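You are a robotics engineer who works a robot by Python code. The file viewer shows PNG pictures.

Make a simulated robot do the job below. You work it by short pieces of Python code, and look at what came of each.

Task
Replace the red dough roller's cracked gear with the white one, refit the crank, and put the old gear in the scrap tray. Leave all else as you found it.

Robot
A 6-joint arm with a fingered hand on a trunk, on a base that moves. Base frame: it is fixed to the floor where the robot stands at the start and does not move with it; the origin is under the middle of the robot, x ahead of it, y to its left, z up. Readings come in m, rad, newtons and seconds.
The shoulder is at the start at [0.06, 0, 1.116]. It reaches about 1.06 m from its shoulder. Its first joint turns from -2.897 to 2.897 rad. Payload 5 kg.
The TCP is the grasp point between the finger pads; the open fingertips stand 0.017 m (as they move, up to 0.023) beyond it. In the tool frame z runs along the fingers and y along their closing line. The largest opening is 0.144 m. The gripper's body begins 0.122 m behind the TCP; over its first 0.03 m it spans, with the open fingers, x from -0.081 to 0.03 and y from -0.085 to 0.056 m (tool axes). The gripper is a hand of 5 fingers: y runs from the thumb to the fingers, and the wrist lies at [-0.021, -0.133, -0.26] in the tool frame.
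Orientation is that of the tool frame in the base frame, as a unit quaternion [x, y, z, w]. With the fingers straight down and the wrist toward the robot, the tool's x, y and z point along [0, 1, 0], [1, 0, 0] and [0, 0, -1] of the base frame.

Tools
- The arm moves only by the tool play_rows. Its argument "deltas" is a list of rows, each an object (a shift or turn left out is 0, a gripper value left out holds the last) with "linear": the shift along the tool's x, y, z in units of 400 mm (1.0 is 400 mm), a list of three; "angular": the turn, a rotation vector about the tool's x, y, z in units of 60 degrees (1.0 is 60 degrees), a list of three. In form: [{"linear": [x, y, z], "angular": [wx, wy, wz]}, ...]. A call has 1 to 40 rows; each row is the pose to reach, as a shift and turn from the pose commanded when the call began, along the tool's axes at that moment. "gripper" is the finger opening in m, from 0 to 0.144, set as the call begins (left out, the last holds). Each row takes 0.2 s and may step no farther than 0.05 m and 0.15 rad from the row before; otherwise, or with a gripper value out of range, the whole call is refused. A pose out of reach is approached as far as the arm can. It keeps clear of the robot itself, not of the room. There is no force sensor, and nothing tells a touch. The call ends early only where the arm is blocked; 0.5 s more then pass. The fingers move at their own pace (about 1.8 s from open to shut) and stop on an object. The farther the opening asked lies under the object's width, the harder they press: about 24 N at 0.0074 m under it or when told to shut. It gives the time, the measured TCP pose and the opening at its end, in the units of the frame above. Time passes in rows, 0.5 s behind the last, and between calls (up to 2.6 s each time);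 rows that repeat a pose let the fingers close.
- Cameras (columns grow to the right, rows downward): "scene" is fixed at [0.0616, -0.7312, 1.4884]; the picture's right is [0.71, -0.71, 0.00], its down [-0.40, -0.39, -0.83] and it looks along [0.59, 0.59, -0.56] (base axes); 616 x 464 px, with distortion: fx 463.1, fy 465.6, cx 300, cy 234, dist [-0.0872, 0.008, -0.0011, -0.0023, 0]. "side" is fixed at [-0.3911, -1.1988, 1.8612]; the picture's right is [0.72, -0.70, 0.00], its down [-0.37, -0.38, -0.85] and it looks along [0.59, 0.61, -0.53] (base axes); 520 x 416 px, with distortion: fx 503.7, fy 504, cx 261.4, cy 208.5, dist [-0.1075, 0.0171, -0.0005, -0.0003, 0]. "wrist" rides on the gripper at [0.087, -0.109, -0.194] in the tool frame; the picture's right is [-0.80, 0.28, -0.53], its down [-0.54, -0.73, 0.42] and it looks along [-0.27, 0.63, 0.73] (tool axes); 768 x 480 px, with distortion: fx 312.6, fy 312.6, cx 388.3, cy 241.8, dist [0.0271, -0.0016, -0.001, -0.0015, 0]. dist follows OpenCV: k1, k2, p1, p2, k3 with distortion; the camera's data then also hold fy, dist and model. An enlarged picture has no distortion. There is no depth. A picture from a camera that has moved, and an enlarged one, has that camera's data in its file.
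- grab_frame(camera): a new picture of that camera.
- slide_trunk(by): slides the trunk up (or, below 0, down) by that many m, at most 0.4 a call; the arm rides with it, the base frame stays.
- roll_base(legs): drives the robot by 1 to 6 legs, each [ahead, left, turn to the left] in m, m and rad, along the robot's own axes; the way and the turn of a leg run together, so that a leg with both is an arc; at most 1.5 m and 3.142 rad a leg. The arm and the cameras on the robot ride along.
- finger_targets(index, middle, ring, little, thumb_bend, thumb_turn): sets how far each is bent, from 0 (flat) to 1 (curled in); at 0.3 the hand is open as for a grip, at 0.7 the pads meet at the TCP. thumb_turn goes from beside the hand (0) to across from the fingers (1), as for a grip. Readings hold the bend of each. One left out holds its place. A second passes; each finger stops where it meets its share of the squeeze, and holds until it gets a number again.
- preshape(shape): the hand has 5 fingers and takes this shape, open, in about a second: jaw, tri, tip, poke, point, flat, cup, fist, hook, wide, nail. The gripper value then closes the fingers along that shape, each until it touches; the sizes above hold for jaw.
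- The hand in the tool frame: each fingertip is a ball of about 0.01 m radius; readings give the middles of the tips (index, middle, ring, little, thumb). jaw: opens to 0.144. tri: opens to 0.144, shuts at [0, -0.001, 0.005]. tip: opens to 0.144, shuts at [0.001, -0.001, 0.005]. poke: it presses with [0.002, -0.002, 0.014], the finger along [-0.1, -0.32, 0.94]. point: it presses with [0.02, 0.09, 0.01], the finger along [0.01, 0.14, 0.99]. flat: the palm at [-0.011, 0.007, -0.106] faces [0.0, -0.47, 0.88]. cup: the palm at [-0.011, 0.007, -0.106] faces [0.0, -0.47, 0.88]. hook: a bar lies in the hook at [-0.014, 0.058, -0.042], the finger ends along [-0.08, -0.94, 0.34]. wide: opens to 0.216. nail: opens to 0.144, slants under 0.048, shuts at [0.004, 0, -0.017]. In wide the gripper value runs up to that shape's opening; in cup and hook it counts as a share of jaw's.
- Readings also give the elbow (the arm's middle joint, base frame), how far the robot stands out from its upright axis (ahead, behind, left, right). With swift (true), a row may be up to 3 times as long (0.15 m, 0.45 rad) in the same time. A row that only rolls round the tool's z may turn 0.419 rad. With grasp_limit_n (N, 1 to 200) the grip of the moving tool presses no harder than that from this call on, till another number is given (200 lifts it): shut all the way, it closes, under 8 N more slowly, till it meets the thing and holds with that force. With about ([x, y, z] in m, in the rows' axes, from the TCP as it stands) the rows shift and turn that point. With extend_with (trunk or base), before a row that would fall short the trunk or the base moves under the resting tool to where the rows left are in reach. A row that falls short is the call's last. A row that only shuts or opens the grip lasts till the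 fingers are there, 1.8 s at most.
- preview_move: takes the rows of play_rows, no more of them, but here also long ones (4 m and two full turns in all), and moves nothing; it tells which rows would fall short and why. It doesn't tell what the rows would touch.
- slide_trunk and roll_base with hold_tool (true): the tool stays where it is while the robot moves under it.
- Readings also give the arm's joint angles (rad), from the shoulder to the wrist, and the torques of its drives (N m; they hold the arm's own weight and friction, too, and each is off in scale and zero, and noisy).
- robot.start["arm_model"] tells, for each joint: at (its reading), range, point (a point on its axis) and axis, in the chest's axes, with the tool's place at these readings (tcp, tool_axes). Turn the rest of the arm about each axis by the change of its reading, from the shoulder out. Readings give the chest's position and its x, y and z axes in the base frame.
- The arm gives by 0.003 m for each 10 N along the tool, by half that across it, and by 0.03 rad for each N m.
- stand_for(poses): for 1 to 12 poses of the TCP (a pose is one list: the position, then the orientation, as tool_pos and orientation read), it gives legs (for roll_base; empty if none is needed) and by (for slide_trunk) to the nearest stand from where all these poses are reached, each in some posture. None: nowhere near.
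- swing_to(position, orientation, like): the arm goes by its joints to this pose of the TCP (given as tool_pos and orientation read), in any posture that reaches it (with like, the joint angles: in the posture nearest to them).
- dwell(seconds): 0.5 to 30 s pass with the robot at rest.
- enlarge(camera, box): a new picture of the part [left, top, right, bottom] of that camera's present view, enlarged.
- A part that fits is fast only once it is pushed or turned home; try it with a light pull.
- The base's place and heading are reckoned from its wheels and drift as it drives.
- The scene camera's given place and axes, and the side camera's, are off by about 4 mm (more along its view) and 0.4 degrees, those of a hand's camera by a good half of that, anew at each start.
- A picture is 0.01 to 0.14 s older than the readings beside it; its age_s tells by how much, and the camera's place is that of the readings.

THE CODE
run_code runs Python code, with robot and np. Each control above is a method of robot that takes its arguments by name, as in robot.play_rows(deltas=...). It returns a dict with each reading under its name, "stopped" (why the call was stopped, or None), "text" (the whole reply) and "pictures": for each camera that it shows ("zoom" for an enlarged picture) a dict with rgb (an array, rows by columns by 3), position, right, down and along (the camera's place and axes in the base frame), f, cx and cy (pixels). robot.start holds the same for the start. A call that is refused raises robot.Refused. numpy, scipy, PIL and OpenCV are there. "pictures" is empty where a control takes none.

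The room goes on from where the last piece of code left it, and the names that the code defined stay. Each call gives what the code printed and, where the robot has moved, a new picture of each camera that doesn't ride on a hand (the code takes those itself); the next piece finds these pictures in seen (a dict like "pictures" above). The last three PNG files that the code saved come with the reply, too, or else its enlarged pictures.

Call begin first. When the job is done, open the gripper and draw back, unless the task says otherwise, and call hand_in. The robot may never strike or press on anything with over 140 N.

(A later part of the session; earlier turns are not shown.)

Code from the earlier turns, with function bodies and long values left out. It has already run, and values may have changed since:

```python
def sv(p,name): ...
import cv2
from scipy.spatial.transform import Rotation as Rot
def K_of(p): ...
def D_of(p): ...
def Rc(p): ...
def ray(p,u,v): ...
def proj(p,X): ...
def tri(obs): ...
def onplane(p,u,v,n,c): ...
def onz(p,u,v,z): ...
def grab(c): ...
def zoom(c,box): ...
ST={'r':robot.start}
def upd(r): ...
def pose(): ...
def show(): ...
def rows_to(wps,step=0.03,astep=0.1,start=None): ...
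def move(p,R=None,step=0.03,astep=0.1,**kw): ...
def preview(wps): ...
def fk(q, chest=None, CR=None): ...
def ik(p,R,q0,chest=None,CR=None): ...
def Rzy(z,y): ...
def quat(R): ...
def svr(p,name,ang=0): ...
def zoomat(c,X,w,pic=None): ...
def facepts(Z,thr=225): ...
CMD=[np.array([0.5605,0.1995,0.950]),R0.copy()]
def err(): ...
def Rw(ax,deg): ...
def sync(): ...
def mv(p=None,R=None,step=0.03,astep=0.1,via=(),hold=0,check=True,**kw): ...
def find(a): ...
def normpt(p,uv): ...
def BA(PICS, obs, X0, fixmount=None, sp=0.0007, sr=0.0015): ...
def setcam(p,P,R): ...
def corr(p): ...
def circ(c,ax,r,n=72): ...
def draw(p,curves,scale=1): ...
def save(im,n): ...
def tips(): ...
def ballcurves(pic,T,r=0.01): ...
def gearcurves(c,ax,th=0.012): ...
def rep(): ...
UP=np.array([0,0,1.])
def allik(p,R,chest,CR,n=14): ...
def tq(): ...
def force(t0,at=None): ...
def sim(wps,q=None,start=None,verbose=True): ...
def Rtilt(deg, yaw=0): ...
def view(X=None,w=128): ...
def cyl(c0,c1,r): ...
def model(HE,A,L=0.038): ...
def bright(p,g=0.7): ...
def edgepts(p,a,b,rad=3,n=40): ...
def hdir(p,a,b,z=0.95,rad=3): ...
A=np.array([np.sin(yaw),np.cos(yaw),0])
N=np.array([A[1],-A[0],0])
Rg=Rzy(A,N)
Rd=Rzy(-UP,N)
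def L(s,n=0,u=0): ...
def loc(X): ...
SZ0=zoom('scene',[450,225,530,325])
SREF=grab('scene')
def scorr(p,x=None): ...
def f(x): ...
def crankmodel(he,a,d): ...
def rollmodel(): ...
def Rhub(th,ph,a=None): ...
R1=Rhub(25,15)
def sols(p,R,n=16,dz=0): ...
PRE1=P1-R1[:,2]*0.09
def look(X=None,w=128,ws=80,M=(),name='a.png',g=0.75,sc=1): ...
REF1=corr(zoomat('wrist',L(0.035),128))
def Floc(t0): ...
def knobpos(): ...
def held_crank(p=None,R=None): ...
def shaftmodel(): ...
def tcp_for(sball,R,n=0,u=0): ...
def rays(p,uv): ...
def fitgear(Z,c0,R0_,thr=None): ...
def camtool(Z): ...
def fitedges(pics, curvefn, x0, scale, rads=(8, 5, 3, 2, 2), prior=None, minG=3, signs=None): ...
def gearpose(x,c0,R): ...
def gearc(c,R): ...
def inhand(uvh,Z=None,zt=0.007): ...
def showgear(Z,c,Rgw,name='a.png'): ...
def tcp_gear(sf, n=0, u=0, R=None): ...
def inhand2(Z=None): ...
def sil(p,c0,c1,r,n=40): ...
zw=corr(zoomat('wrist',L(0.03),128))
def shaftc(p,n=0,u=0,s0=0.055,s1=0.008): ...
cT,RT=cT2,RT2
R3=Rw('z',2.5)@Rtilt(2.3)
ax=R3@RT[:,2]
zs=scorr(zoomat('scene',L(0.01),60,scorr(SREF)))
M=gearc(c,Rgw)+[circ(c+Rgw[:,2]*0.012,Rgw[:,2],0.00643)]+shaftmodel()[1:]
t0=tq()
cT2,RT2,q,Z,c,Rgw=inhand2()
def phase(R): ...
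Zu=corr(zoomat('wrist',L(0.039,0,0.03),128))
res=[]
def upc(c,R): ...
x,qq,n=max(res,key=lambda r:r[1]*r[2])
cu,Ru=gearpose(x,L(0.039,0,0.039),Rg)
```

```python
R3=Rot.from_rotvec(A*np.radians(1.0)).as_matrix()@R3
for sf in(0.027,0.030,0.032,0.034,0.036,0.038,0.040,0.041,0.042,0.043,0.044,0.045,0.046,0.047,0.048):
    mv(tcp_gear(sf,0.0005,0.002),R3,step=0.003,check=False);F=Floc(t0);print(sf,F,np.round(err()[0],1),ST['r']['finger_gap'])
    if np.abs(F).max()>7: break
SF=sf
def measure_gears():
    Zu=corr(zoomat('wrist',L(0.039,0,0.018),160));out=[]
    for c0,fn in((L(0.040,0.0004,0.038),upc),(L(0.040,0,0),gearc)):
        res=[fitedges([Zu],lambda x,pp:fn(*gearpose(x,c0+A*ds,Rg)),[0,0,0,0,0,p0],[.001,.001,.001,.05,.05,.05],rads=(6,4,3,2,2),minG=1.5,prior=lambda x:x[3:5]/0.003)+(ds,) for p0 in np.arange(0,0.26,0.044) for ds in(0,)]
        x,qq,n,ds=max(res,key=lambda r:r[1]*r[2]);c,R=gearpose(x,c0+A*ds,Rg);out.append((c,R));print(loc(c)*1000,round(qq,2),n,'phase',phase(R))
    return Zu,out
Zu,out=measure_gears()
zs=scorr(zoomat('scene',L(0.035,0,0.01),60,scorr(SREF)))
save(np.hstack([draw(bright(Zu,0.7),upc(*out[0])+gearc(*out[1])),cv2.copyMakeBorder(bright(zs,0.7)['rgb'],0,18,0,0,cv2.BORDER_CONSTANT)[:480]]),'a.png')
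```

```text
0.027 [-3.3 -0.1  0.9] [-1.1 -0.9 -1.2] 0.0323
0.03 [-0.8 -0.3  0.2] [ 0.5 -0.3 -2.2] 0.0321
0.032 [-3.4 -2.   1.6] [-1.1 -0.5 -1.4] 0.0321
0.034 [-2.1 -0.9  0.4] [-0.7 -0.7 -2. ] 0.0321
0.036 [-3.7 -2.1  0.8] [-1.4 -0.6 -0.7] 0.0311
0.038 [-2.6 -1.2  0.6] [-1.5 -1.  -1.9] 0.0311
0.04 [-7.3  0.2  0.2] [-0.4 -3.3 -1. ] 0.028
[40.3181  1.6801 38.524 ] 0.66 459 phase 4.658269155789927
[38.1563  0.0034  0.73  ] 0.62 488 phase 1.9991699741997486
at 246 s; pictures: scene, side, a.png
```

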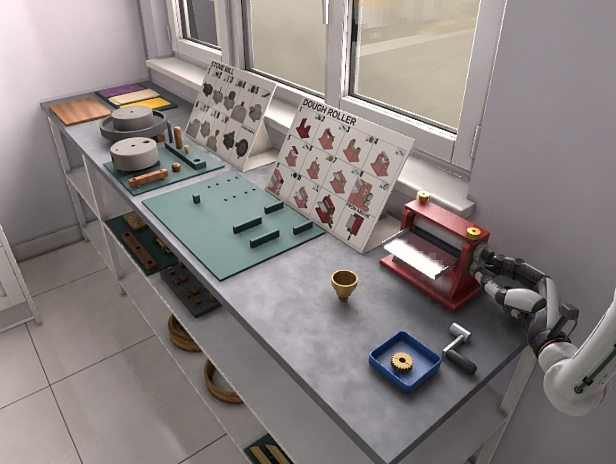

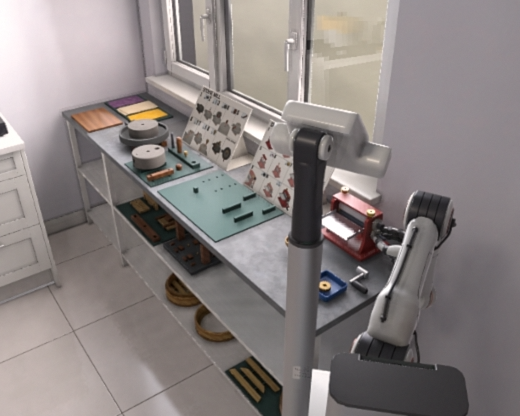

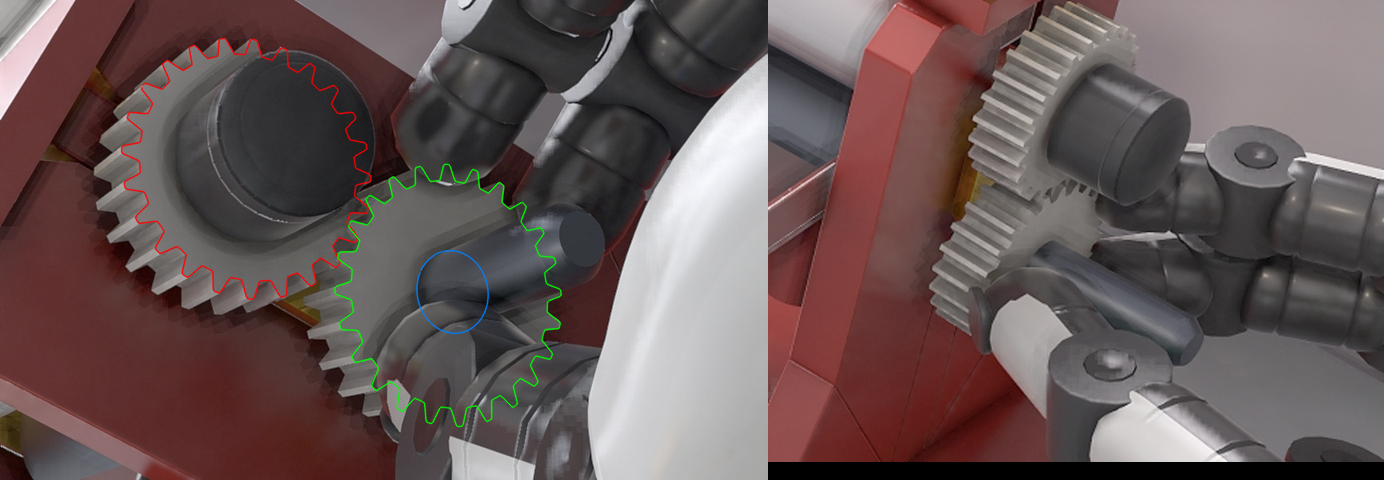

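```python
rep()
mv(tcp_gear(0.034,0.0005,0.002),R3,step=0.003,check=False,gripper=0.05,hold=2);rep();print(Floc(t0))
mv(tcp_gear(0.005,0.0,0.004),R3,step=0.008,check=False,hold=1);rep()
Zu,out=measure_gears()
zs=scorr(zoomat('scene',L(0.035,0,0.01),60,scorr(SREF)))
save(np.hstack([draw(bright(Zu,0.7),upc(*out[0])+gearc(*out[1])),cv2.copyMakeBorder(bright(zs,0.7)['rgb'],0,18,0,0,cv2.BORDER_CONSTANT)[:480]]),'a.png')
SZ2=zoom('scene',[450,225,530,325])
save(np.hstack([cv2.resize(bright(z)['rgb'][40:290,150:400],None,fx=3,fy=3,interpolation=cv2.INTER_CUBIC) for z in(SZ0,SZ2)]),'b.png')
```

```text
[ 0.8808 -0.5071  0.8857] [-0.4 -3.3 -1. ] gap 0.028 tq [-3.12, -28.47, 2.52, -10.64, -0.42, 2.67, -0.25] tips [[13.2, 22.7, 4.3], [-11.7, 22.6, 5.0], [-1.5, -17.0, 2.4]]
[ 0.8799 -0.513   0.8857] [ 0.9 -0.3 -2. ] gap 0.0515 tq [-0.03, -28.41, 2.58, -10.58, 0.63, 3.11, -0.19] tips [[12.7, 34.5, 4.9], [-11.6, 35.2, 5.4], [0.6, -36.1, 3.5]]
[-2.7 -1.5 -0.1]
[ 0.8752 -0.5416  0.8877] [ 0.1 -0.9 -2.3] gap 0.0523 tq [0.26, -27.27, 2.61, -9.83, 0.64, 3.16, -0.16] tips [[12.7, 34.5, 4.9], [-11.6, 35.2, 5.4], [0.6, -36.1, 3.5]]
[34.1944 -1.8237 39.7069] 0.45 518 phase 6.433220843262291
[38.6636 -0.3897  0.2934] 0.72 655 phase 4.2198096271800285
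at 249 s; pictures: scene, side, a.png, b.png
```

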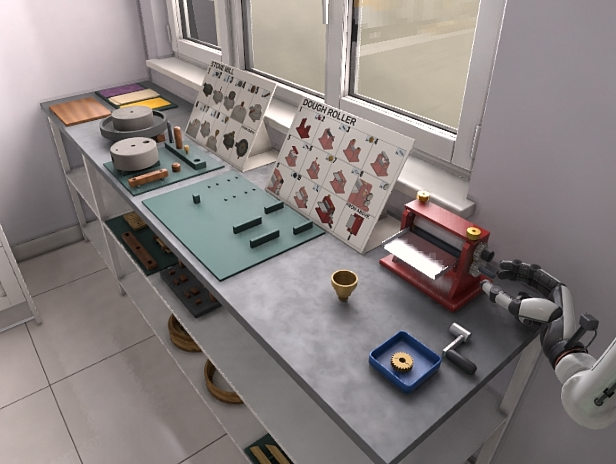

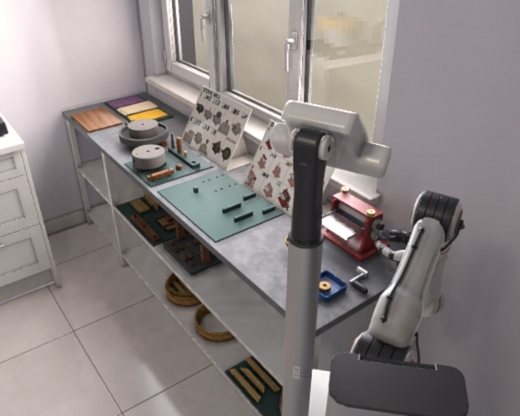

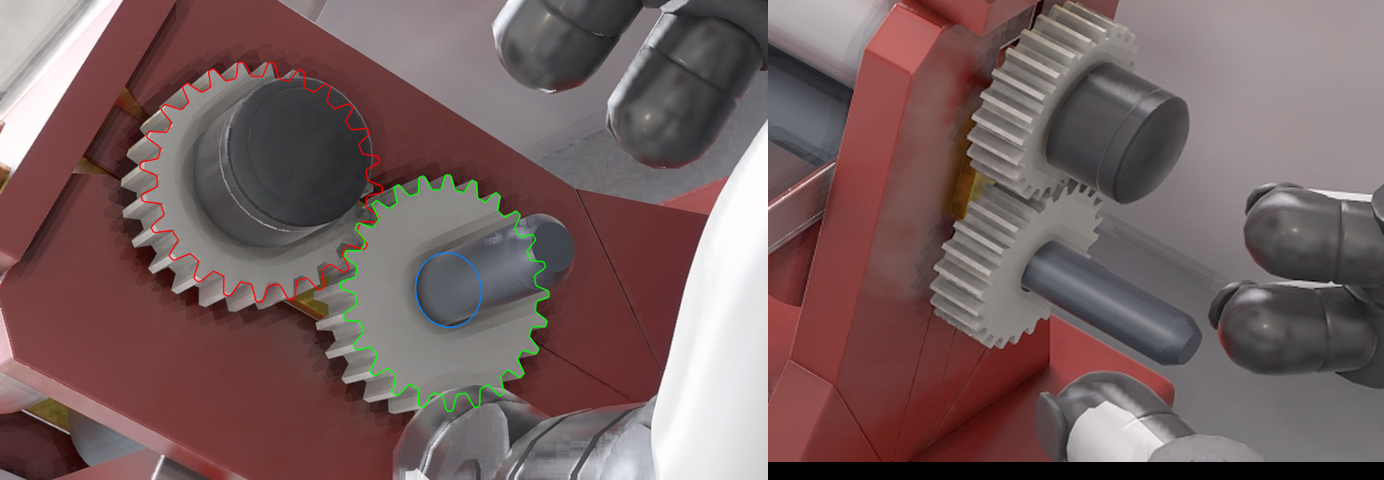

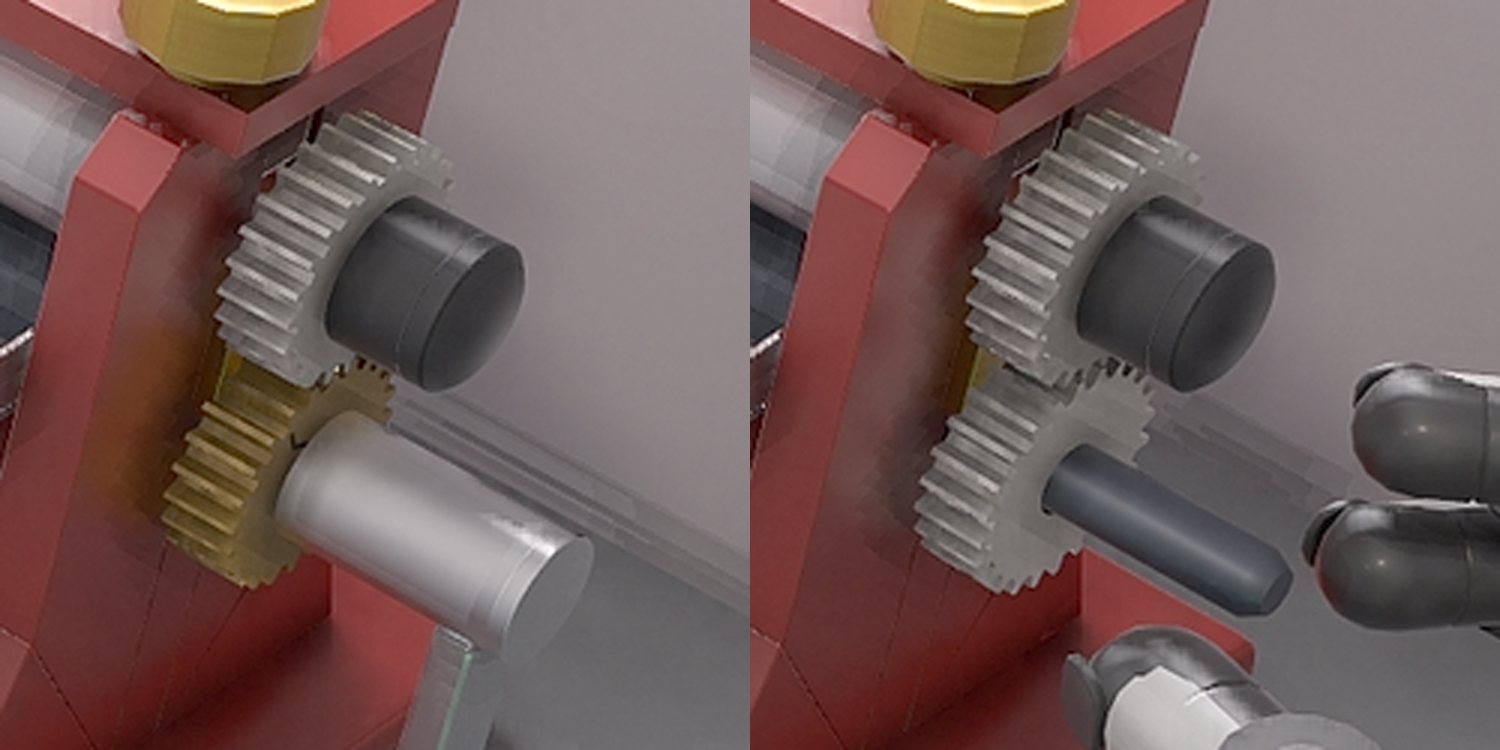

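```python
path=[(tcp_gear(-0.04,0,0.008),R3),(L(-0.08,0,0.02),Rtilt(8)),([0.82,-0.63,0.98],Rtilt(30)),([0.80,-0.62,1.0],Rtilt(60)),([0.80,-0.60,1.02],Rd),(PRE1,R1),([0.76,-0.58,0.93],Rd)]
sim(path)
mv(*path[1],via=path[:1],step=0.012);mv(*path[2],astep=0.07);mv(*path[3],astep=0.05);mv(*path[4],astep=0.05);mv(*path[5],astep=0.06,hold=2)
NEW1=corr(zoomat('wrist',L(0.035,0,0.0012),128))
save(np.hstack([draw(bright(z),rollmodel()[:4]) for z in(REF1,NEW1)]),'a.png')
mv([0.76,-0.59,0.93],Rd,via=[([0.78,-0.58,0.98],Rd)],astep=0.06,step=0.02,hold=2)
CK=L(-0.035,-0.14);CK[2]=0.809
ZK1=corr(zoomat('wrist',CK,200));sv(bright(ZK1),'b.png')
```

```text
to [ 0.8686 -0.5862  0.8917] q [ 0.45  0.83  2.02  1.97  1.56 -1.85] maxstep 0.04 err 0.0000 min|q6| 1.53 margin 0.55 elbow [ 0.56 -0.85  1.27] wrist [ 0.71 -0.83  0.88]
to [ 0.864  -0.6183  0.9033] q [ 0.5   0.72  2.11  1.99  1.45 -1.86] maxstep 0.06 err 0.0000 min|q6| 1.45 margin 0.45 elbow [ 0.53 -0.87  1.3 ] wrist [ 0.69 -0.86  0.92]
to [ 0.82 -0.63  0.98] q [ 0.46  0.2   2.3   2.    0.79 -1.55] maxstep 0.10 err 0.0000 min|q6| 0.79 margin 0.27 elbow [ 0.38 -0.88  1.4 ] wrist [ 0.65 -0.84  1.09]
to [ 0.8  -0.62  1.  ] q [0.22 0.   2.16 0.23 0.21 0.38] maxstep 0.49 err 0.0000 min|q6| 0.18 margin 0.27 elbow [ 0.31 -0.88  1.41] wrist [ 0.65 -0.75  1.21]
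to [ 0.8  -0.6   1.02] q [-0.05  0.16  1.8  -0.88  0.93  0.9 ] maxstep 0.33 err 0.0000 min|q6| 0.27 margin 0.44 elbow [ 0.35 -0.84  1.4 ] wrist [ 0.67 -0.6   1.28]
to [ 0.8366 -0.5372  0.9681] q [-0.15  0.25  2.09 -2.06  0.7   2.35] maxstep 0.19 err 0.0000 min|q6| 0.63 margin 0.48 elbow [ 0.36 -0.81  1.39] wrist [ 0.6  -0.59  1.13]
to [ 0.76 -0.58  0.93] q [-0.14  0.21  1.97 -1.02  0.79  1.24] maxstep 0.14 err 0.0000 min|q6| 0.65 margin 0.49 elbow [ 0.36 -0.82  1.39] wrist [ 0.63 -0.58  1.19]
at 265 s; pictures: scene, side, a.png, b.png
```

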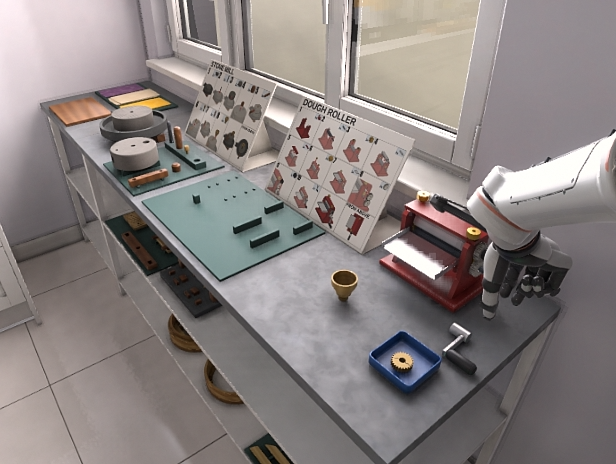

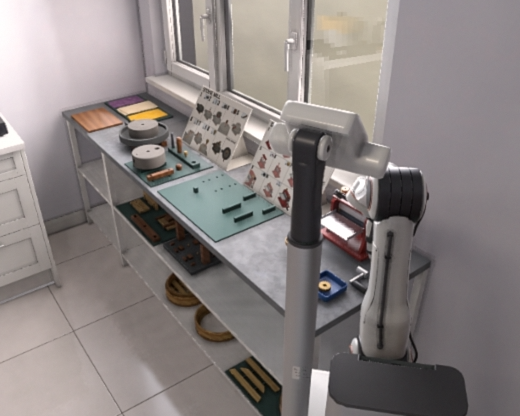

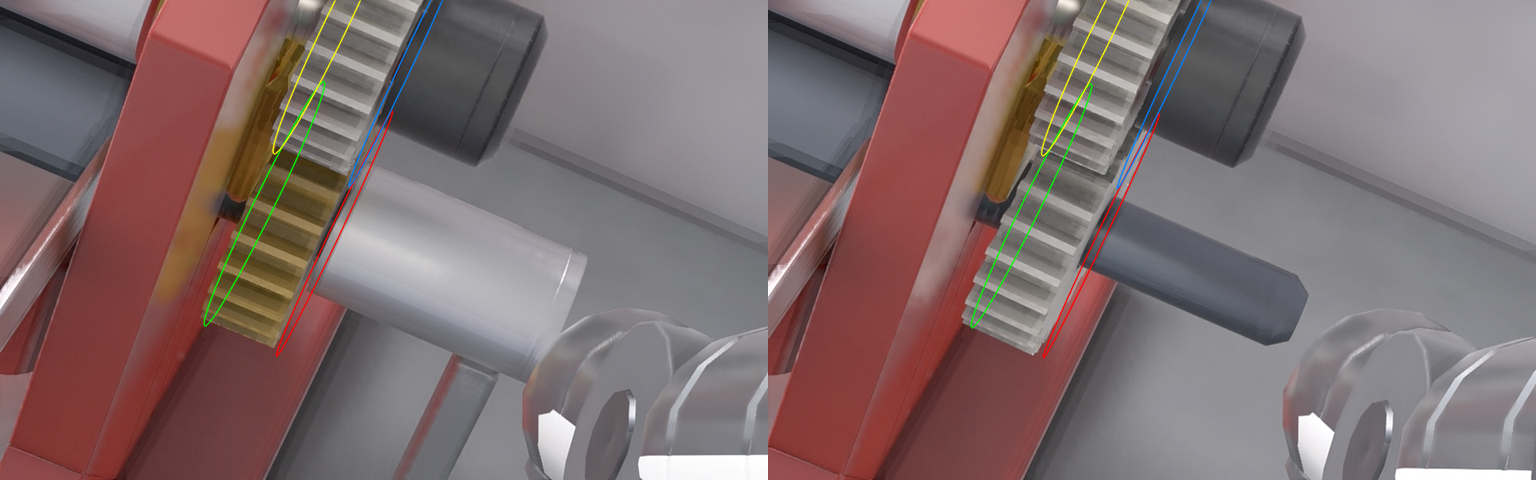

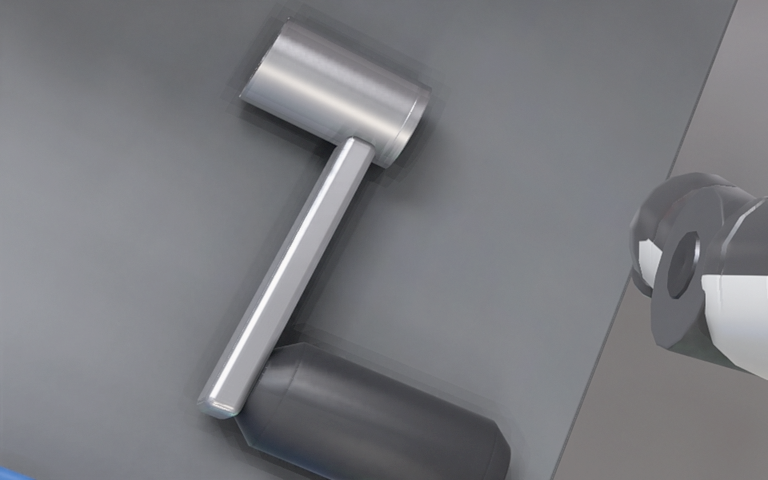

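```python
h_open=onz(ZK1,264,58,0.809);h_end=onz(ZK1,411,129,0.809);print(loc(h_open),loc(h_end),np.linalg.norm(h_open-h_end))
print('arm top',[loc(onz(ZK1,u,v,0.816)) for u,v in((347,138),(374,148),(197,402),(238,412))])
def crankc(p,he,a,d,full=True):
    w=np.cross(a,d);v=np.array(p['position'])-he
    cs=sil(p,he+a*0.002,he+a*0.036,0.011,30)+sil(p,he+d*0.065-a*0.004,he+d*0.065-a*0.044,0.012,30)
    return cs
def crankpose(x,he0,R): # R columns: a,d,w
    Rn=Rot.from_rotvec(x[3:6]).as_matrix()@R;return he0+x[:3],Rn[:,0],Rn[:,1]
a0=(h_open-h_end)/np.linalg.norm(h_open-h_end);print(np.degrees(np.arctan2(a0[0],a0[1])))
print('arm dir',hdir(ZK1,(345,145),(200,398),0.815,4),hdir(ZK1,(372,158),(275,350),0.812,4),'hub',hdir(ZK1,(296,22),(425,86),0.809,4),hdir(ZK1,(248,102),(330,143),0.809,4))
zs=scorr(zoomat('scene',CK,80,scorr(SREF)))
d0=np.array([-a0[1],a0[0],0])
M=crankmodel(h_end,a0,d0)
save(np.hstack([draw(bright(ZK1),M),cv2.copyMakeBorder(draw(bright(zs,0.7),M),0,18,0,0,cv2.BORDER_CONSTANT)[:480]]),'a.png')
```

```text
[ 0.0076 -0.1141 -0.0743] [-0.032  -0.1124 -0.0743] 0.03964302617303275
arm top [array([-0.0185, -0.1238, -0.0673]), array([-0.0253, -0.1229, -0.0673]), array([-0.0193, -0.1845, -0.0673]), array([-0.0277, -0.1832, -0.0673])]
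5.90969728760186
arm dir (np.float64(-81.83506893563205), np.float64(0.5137487221820222), np.float64(0.058408080468342116)) (np.float64(-83.37575648859827), np.float64(0.015764572815314706), np.float64(0.0454754398095063)) hub (np.float64(6.627546083594433), np.float64(0.02986279415414443), np.float64(0.03579877678665877)) (np.float64(6.479777570768636), np.float64(0.009333724606881002), np.float64(0.021460761297740993))
at 265 s; pictures: a.png
```

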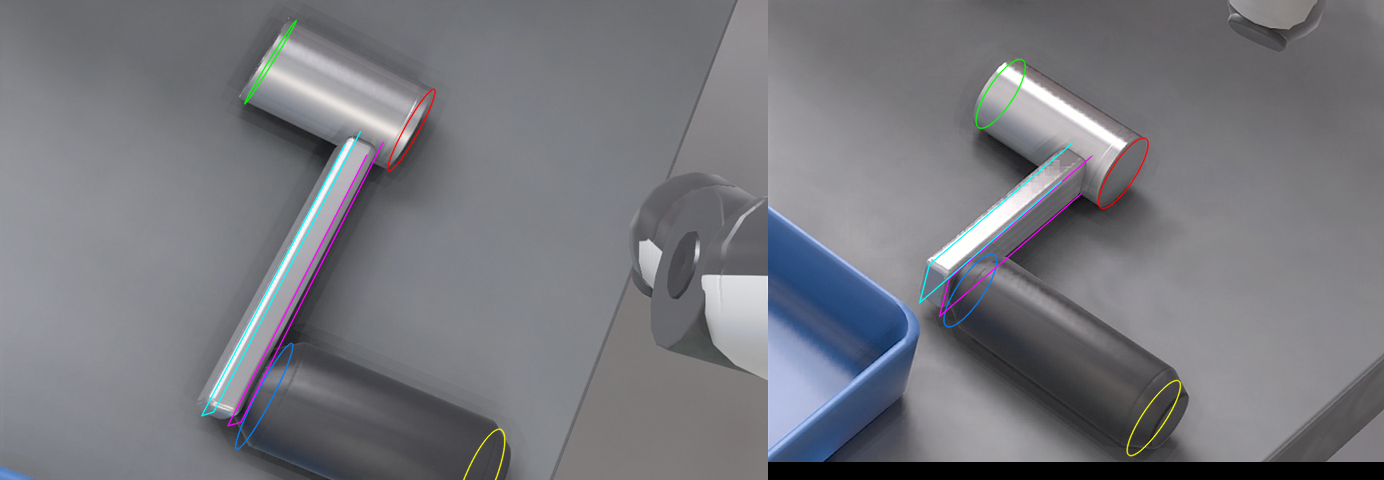

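```python
yk=np.radians(6.55);ak=np.array([np.sin(yk),np.cos(yk),0]);nk=np.array([ak[1],-ak[0],0])
hk=L(-0.0315,-0.1125);hk[2]=0.809
Rk=Rzy(-UP,nk)
def pk(sc,z): p=hk+ak*sc+np.array([0.0007,0.0005,0]);p[2]=z;return p
mv(pk(0.026,0.85),Rk,via=[(pk(0.026,0.90),Rk)],step=0.02,gripper=0.04)
mv(pk(0.026,0.828),Rk,step=0.008,hold=1);t0=tq();rep()
for z in np.arange(0.824,0.812,-0.001):
    mv(pk(0.026,z),check=False);F=Floc(t0);print(round(z,4),F)
    if F[2]>2.0: break
ZK=z
def crankmodel(he,a,d):
    w=np.cross(a,d);he=np.array(he)
    arm=[np.array([he+a*s+w*0.007+d*0.008,he+a*s+w*0.007+d*0.072,he+a*s-w*0.007+d*0.072,he+a*s-w*0.007+d*0.008]) for s in(0.0065,0.0135)]
    return cyl(he,he+a*0.039,0.011)+cyl(he+d*0.065-a*0.002,he+d*0.065-a*0.046,0.012)+arm
look(X=hk+ak*0.02-nk*0.01,w=240,ws=100,M=crankmodel(hk,ak,-nk))
print([np.round([(t-hk)@ak,(t-hk)@nk,(t-hk)@UP],4) for t in tips()[[0,1,4]]])
```

```text
[ 0.7635 -0.5276  0.828 ] [-1.1 -0.9 -2.3] gap 0.0382 tq [-0.37, -25.19, 2.34, -13.73, -1.07, 0.13, 0.05] tips [[12.6, 29.9, 6.0], [-12.2, 30.0, 6.0], [-0.3, -31.1, 4.2]]
0.824 [-0.2 -0.2 -0.1]
0.823 [-0.2 -1.   1.1]
0.822 [-0.4 -0.6  0.4]
0.821 [-0.5 -1.5  1. ]
0.82 [-0.3 -0.5  0.7]
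0.819 [-0.6 -2.2  3.3]
[array([0.0384, 0.0296, 0.0034]), array([0.0136, 0.0297, 0.0034]), array([ 0.0256, -0.0314,  0.0048])]
at 270 s; pictures: scene, side, a.png
```

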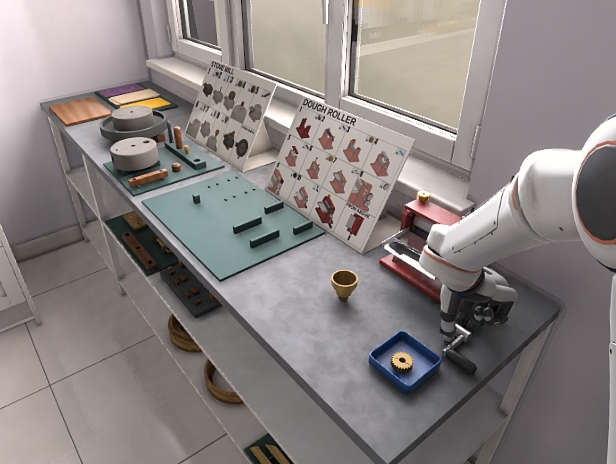

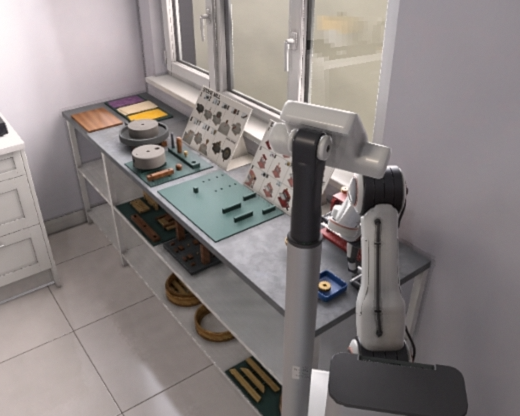

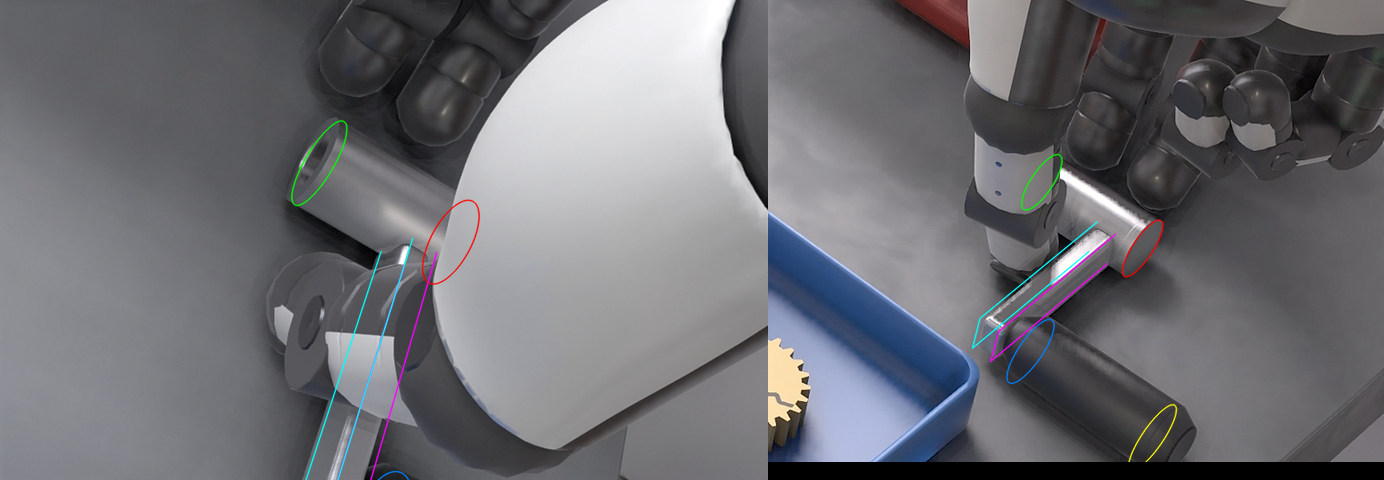

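```python
mv(pk(0.0238,ZK+0.001),check=False);print(Floc(t0))
mv(pk(0.0238,ZK-0.001),check=False,gripper=0.0,grasp_limit_n=14,hold=4);rep();print(Floc(t0))
look(X=hk+ak*0.02-nk*0.01,w=240,ws=100,M=crankmodel(hk,ak,-nk),name='b.png')
mv(pk(0.0238,ZK+0.012),step=0.004,check=False);rep()
look(X=hk+ak*0.02-nk*0.01+UP*0.012,w=240,ws=100,M=crankmodel(hk+UP*0.012,ak,-nk))
```

```text
[-0.  -0.8  1.2]
[ 0.7632 -0.5298  0.818 ] [-0.7  1.1  0.5] gap 0.0133 tq [0.2, -22.02, 2.4, -12.11, -1.01, 0.38, 0.1] tips [[12.6, 16.5, 5.8], [-12.2, 17.1, 5.6], [-0.6, -22.3, 5.2]]
[ 0.2 -2.   5.4]
[ 0.7632 -0.5298  0.831 ] [-1.   0.8 -1.2] gap 0.0127 tq [-0.72, -25.19, 2.18, -14.6, -1.04, 0.2, 0.07] tips [[11.7, 15.5, 6.0], [-11.7, 15.9, 4.7], [-0.4, -20.6, 5.0]]
at 274 s; pictures: scene, side, b.png, a.png
```

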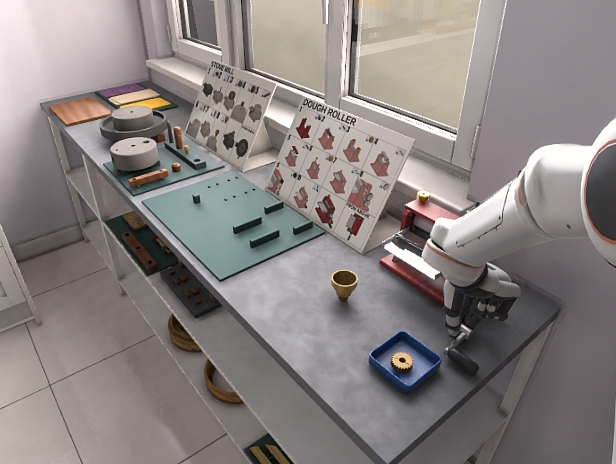

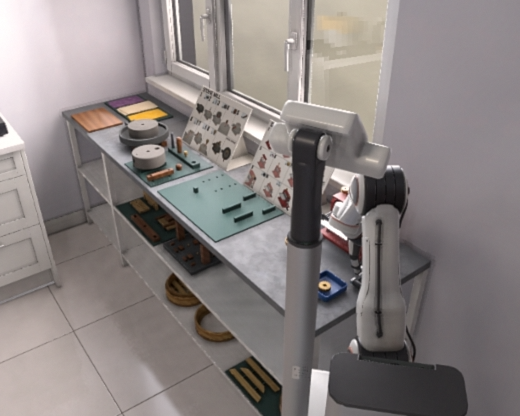

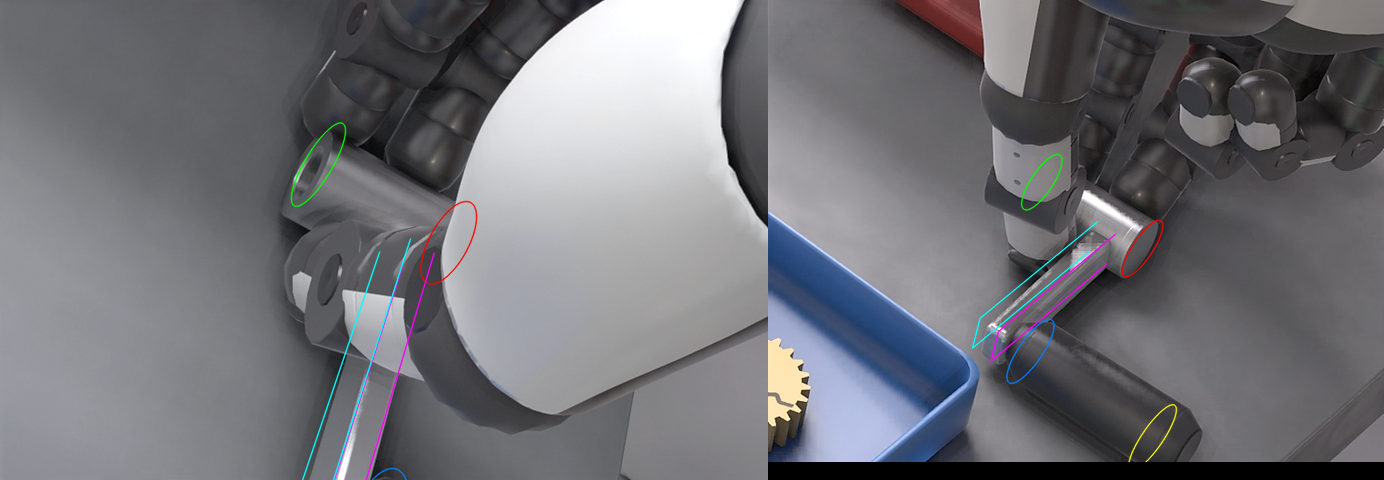

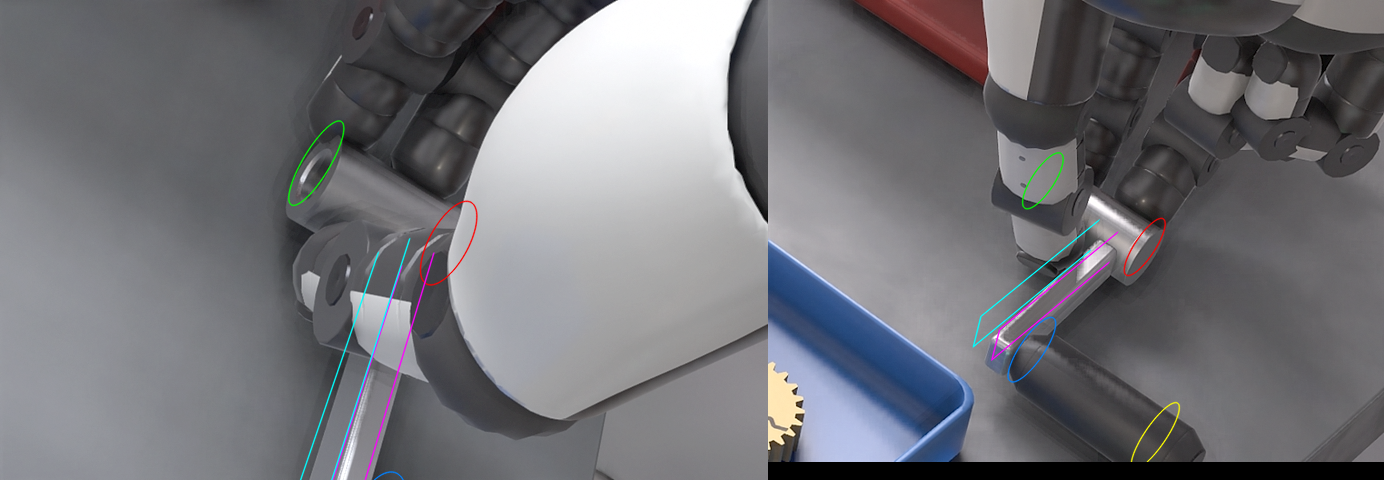

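```python
def arc(c,e1,e2,r,t0=0,t1=360,n=48):
    t=np.radians(np.linspace(t0,t1,n));return c+r*(np.outer(np.cos(t),e1)+np.outer(np.sin(t),e2))
def crank_w(p,he,a,d):
    w=np.cross(a,d)
    return [arc(he+a*0.039,d,w,0.011),arc(he+a*0.039,d,w,0.0066,n=30)]+sil(p,he+a*0.012,he+a*0.037,0.011,20)+sil(p,he+d*0.065-a*0.004,he+d*0.065-a*0.040,0.012,30)
def crank_s(p,he,a,d):
    w=np.cross(a,d)
    return [arc(he,d,w,0.011)]+sil(p,he+a*0.002,he+a*0.018,0.011,15)+sil(p,he+d*0.065-a*0.004,he+d*0.065-a*0.040,0.012,30)
def ck_pics(X):
    return corr(zoomat('wrist',X,128)),corr(grab('wrist')),scorr(zoomat('scene',X-nk*0.03-ak*0.03,80,scorr(SREF)))
XH=hk+UP*0.012+ak*0.025
a1,w1,s1=ck_pics(XH)
upd(robot.dwell(seconds=5));rep()
a2,w2,s2=ck_pics(XH)
pad=lambda im:cv2.copyMakeBorder(im,0,18,0,0,cv2.BORDER_CONSTANT)[:480]
save(np.vstack([np.hstack([bright(a,0.6)['rgb'],pad(bright(s,0.6)['rgb'])]) for a,s in((a1,s1),(a2,s2))]),'a.png')
sv(bright(w2),'b.png')
```

```text
[ 0.7632 -0.5298  0.831 ] [-1.   0.9 -1.3] gap 0.0131 tq [-0.12, -25.33, 2.14, -14.81, -1.1, 0.11, 0.11] tips [[12.0, 15.1, 6.0], [-11.7, 15.9, 4.7], [0.6, -22.0, 4.8]]
at 279 s; pictures: scene, side, a.png, b.png
```

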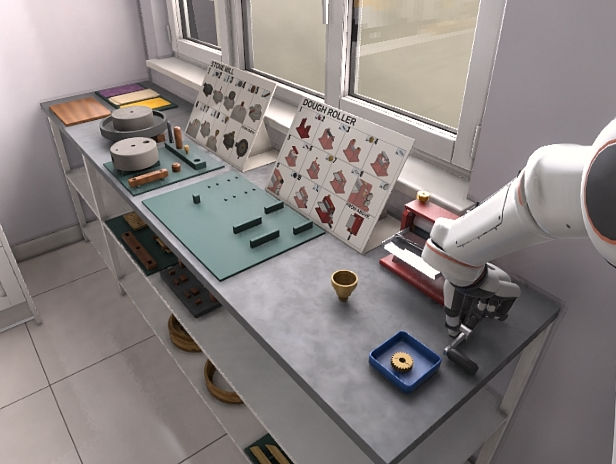

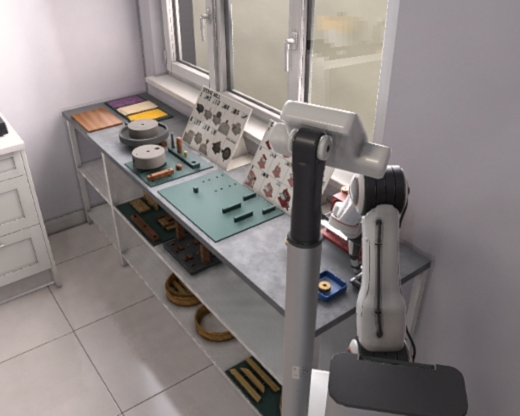

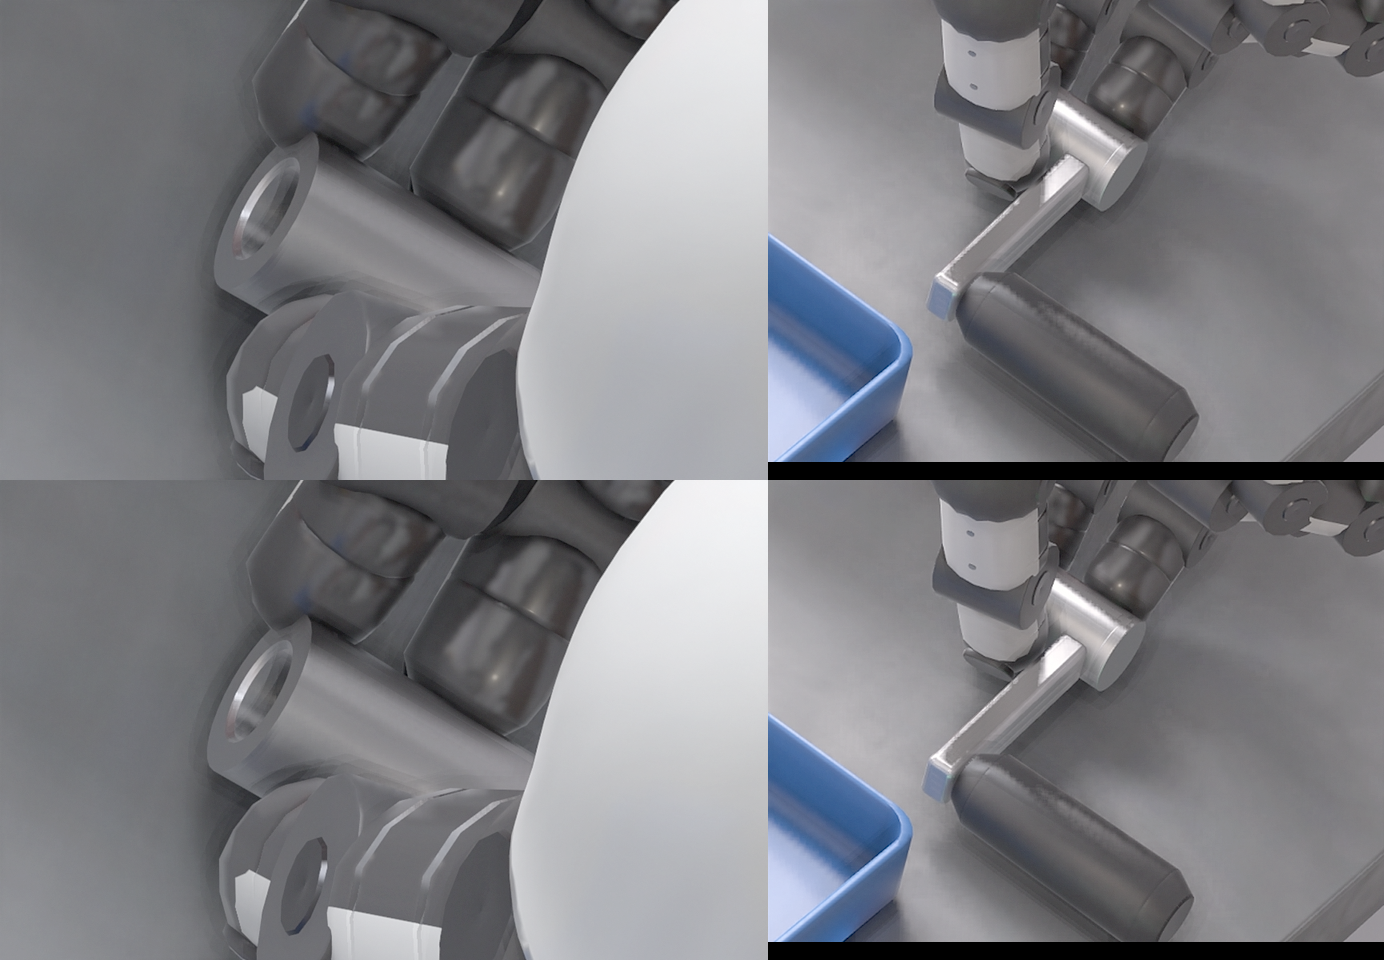

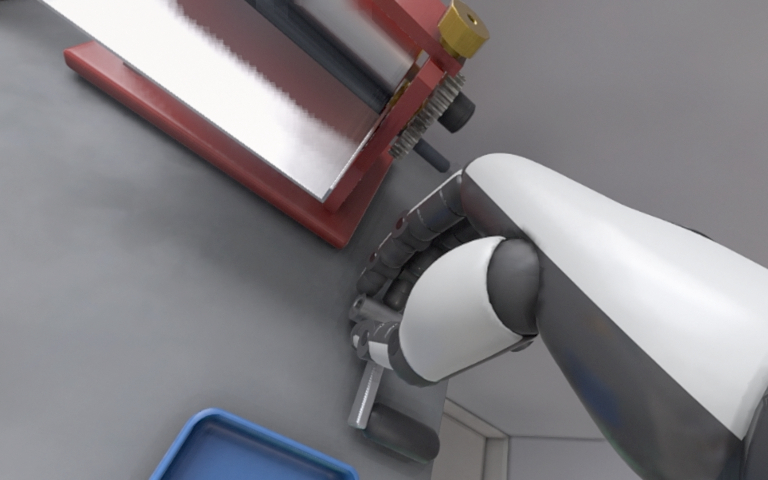

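```python
def crank_hub(p,he,a,d):
    w=np.cross(a,d)
    return [arc(he+a*0.039,d,w,0.011,n=60),arc(he+a*0.039,d,w,0.0074,n=40)]+sil(p,he+a*0.008,he+a*0.037,0.011,30)
def crank_handle(p,he,a,d):
    return sil(p,he+d*0.065-a*0.003,he+d*0.065-a*0.043,RH,30)
RH=0.012
def fitcrank(he0,a0,d0,pics,kinds,rads=(14,9,6,4,3,2,2)):
    Rm=np.array([a0,d0,np.cross(a0,d0)]).T;km={id(p):k for p,k in zip(pics,kinds)}
    def cp(x):
        Rn=Rot.from_rotvec(x[3:6]).as_matrix()@Rm;return he0+a0*0.03+x[:3]-Rn[:,0]*0.03,Rn[:,0],Rn[:,1]
    def fn(x,p):
        he,a,d=cp(x);k=km[id(p)]
        if k=='hub': return crank_hub(p,he,a,d)
        if k=='handle': return crank_handle(p,he,a,d)
        return crank_s(p,he+x[6:9],a,d)
    x,q,n=fitedges(pics,fn,np.zeros(9),[.001]*3+[.03]*3+[.001]*3,rads=rads,minG=1.2,prior=lambda x:np.r_[x[6:9]/0.002,x[3:6]/0.3])
    return cp(x),x,(q,n),[draw(bright(p,0.6),fn(x,p)) for p in pics]
hz=corr(zoomat('wrist',hk+UP*0.008-nk*0.065-ak*0.015,128))
c_open=tri([(a2,259,216),(s2,262,118)])[0]
he_s=onz(s2,355,178,0.8185);print(loc(he_s),loc(onz(a2,259,216,0.8195)))
y0=np.radians(3.0);a0=np.array([np.sin(y0),np.cos(y0),0.0]);d0=np.array([-a0[1],a0[0],-0.05]);d0/=np.linalg.norm(d0)
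he0=onz(a2,259,216,0.8195)-a0*0.039
(he,a,d),x,q,ims=fitcrank(he0,a0,d0,[a2,hz,s2],['hub','handle','scene'])
print(loc(he),a,d,x,q,'yaw',np.degrees(np.arctan2(a[0],a[1])),'handle z',(he+d*0.065)[2],(he+d*0.065-a*0.045)[2])
save(np.vstack([np.hstack(ims[:2]),np.hstack([pad(ims[2]),np.zeros((480,920,3),'uint8')])]),'a.png')
```

```text
[-0.0337 -0.1149 -0.0648] [ 0.0059 -0.1173 -0.0638]
[-0.0342 -0.1117 -0.0706] [0.0835 0.9956 0.0419] [-0.9855  0.0888 -0.1444] [ 0.0027 -0.0017 -0.0055  0.0353 -0.0976 -0.0333  0.0637  0.0206 -0.0588] (np.float64(0.6073619631901841), 326) yaw 4.796554959863785 handle z 0.8033416096785653 0.8014565956940644
at 279 s; pictures: a.png
```

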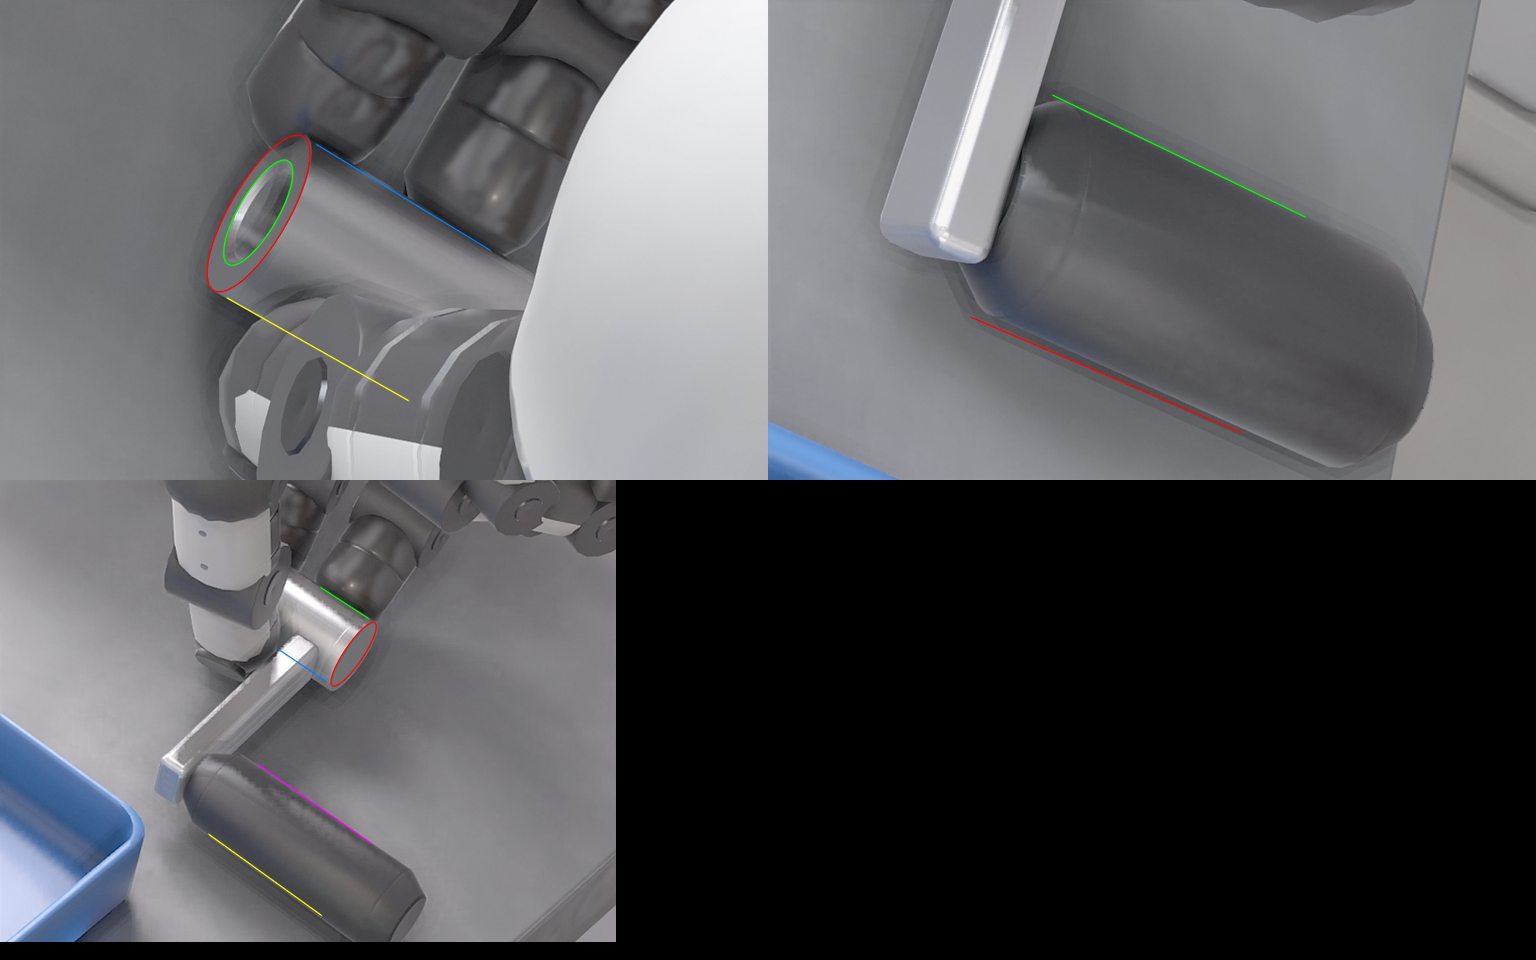

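```python
def silr(p,a,b,c,ax,rad=4):
    E=edgepts(p,a,b,rad,25);D=rays(p,E);O=np.array(p['position']);n=np.cross(D,ax);n/=np.linalg.norm(n,axis=1)[:,None];return np.median(n@(c-O))
c=hk.copy()
r1,r2=silr(ZK1,(296,22),(425,86),c,ak),silr(ZK1,(248,102),(330,143),c,ak);print('hub',r1,r2,abs(r1-r2)/2)
c=hk-nk*0.065
r1,r2=silr(ZK1,(315,347),(490,417),c,ak),silr(ZK1,(255,451),(310,475),c,ak);print('handle',r1,r2,abs(r1-r2)/2)
r1,r2=silr(REF1,(385,171),(565,243),L(0.02),A),silr(REF1,(325,298),(440,346),L(0.02),A);print('hub ref',r1,r2,abs(r1-r2)/2)
r1,r2=silr(NEW1,(360,204),(510,268),L(0.02),A),silr(NEW1,(330,269),(480,334),L(0.02),A);print('shaft',r1,r2,abs(r1-r2)/2)
```

```text
hub -0.009947360017084152 0.01081888500887126 0.010383122512977707
handle -0.012450871671248698 0.00973882648361664 0.011094849077432668
hub ref -0.011880037352449682 0.009907020954908757 0.01089352915367922
shaft -0.005890859042530681 0.005829439780512722 0.0058601494115217015
at 279 s; pictures: none, as the robot has not moved
```

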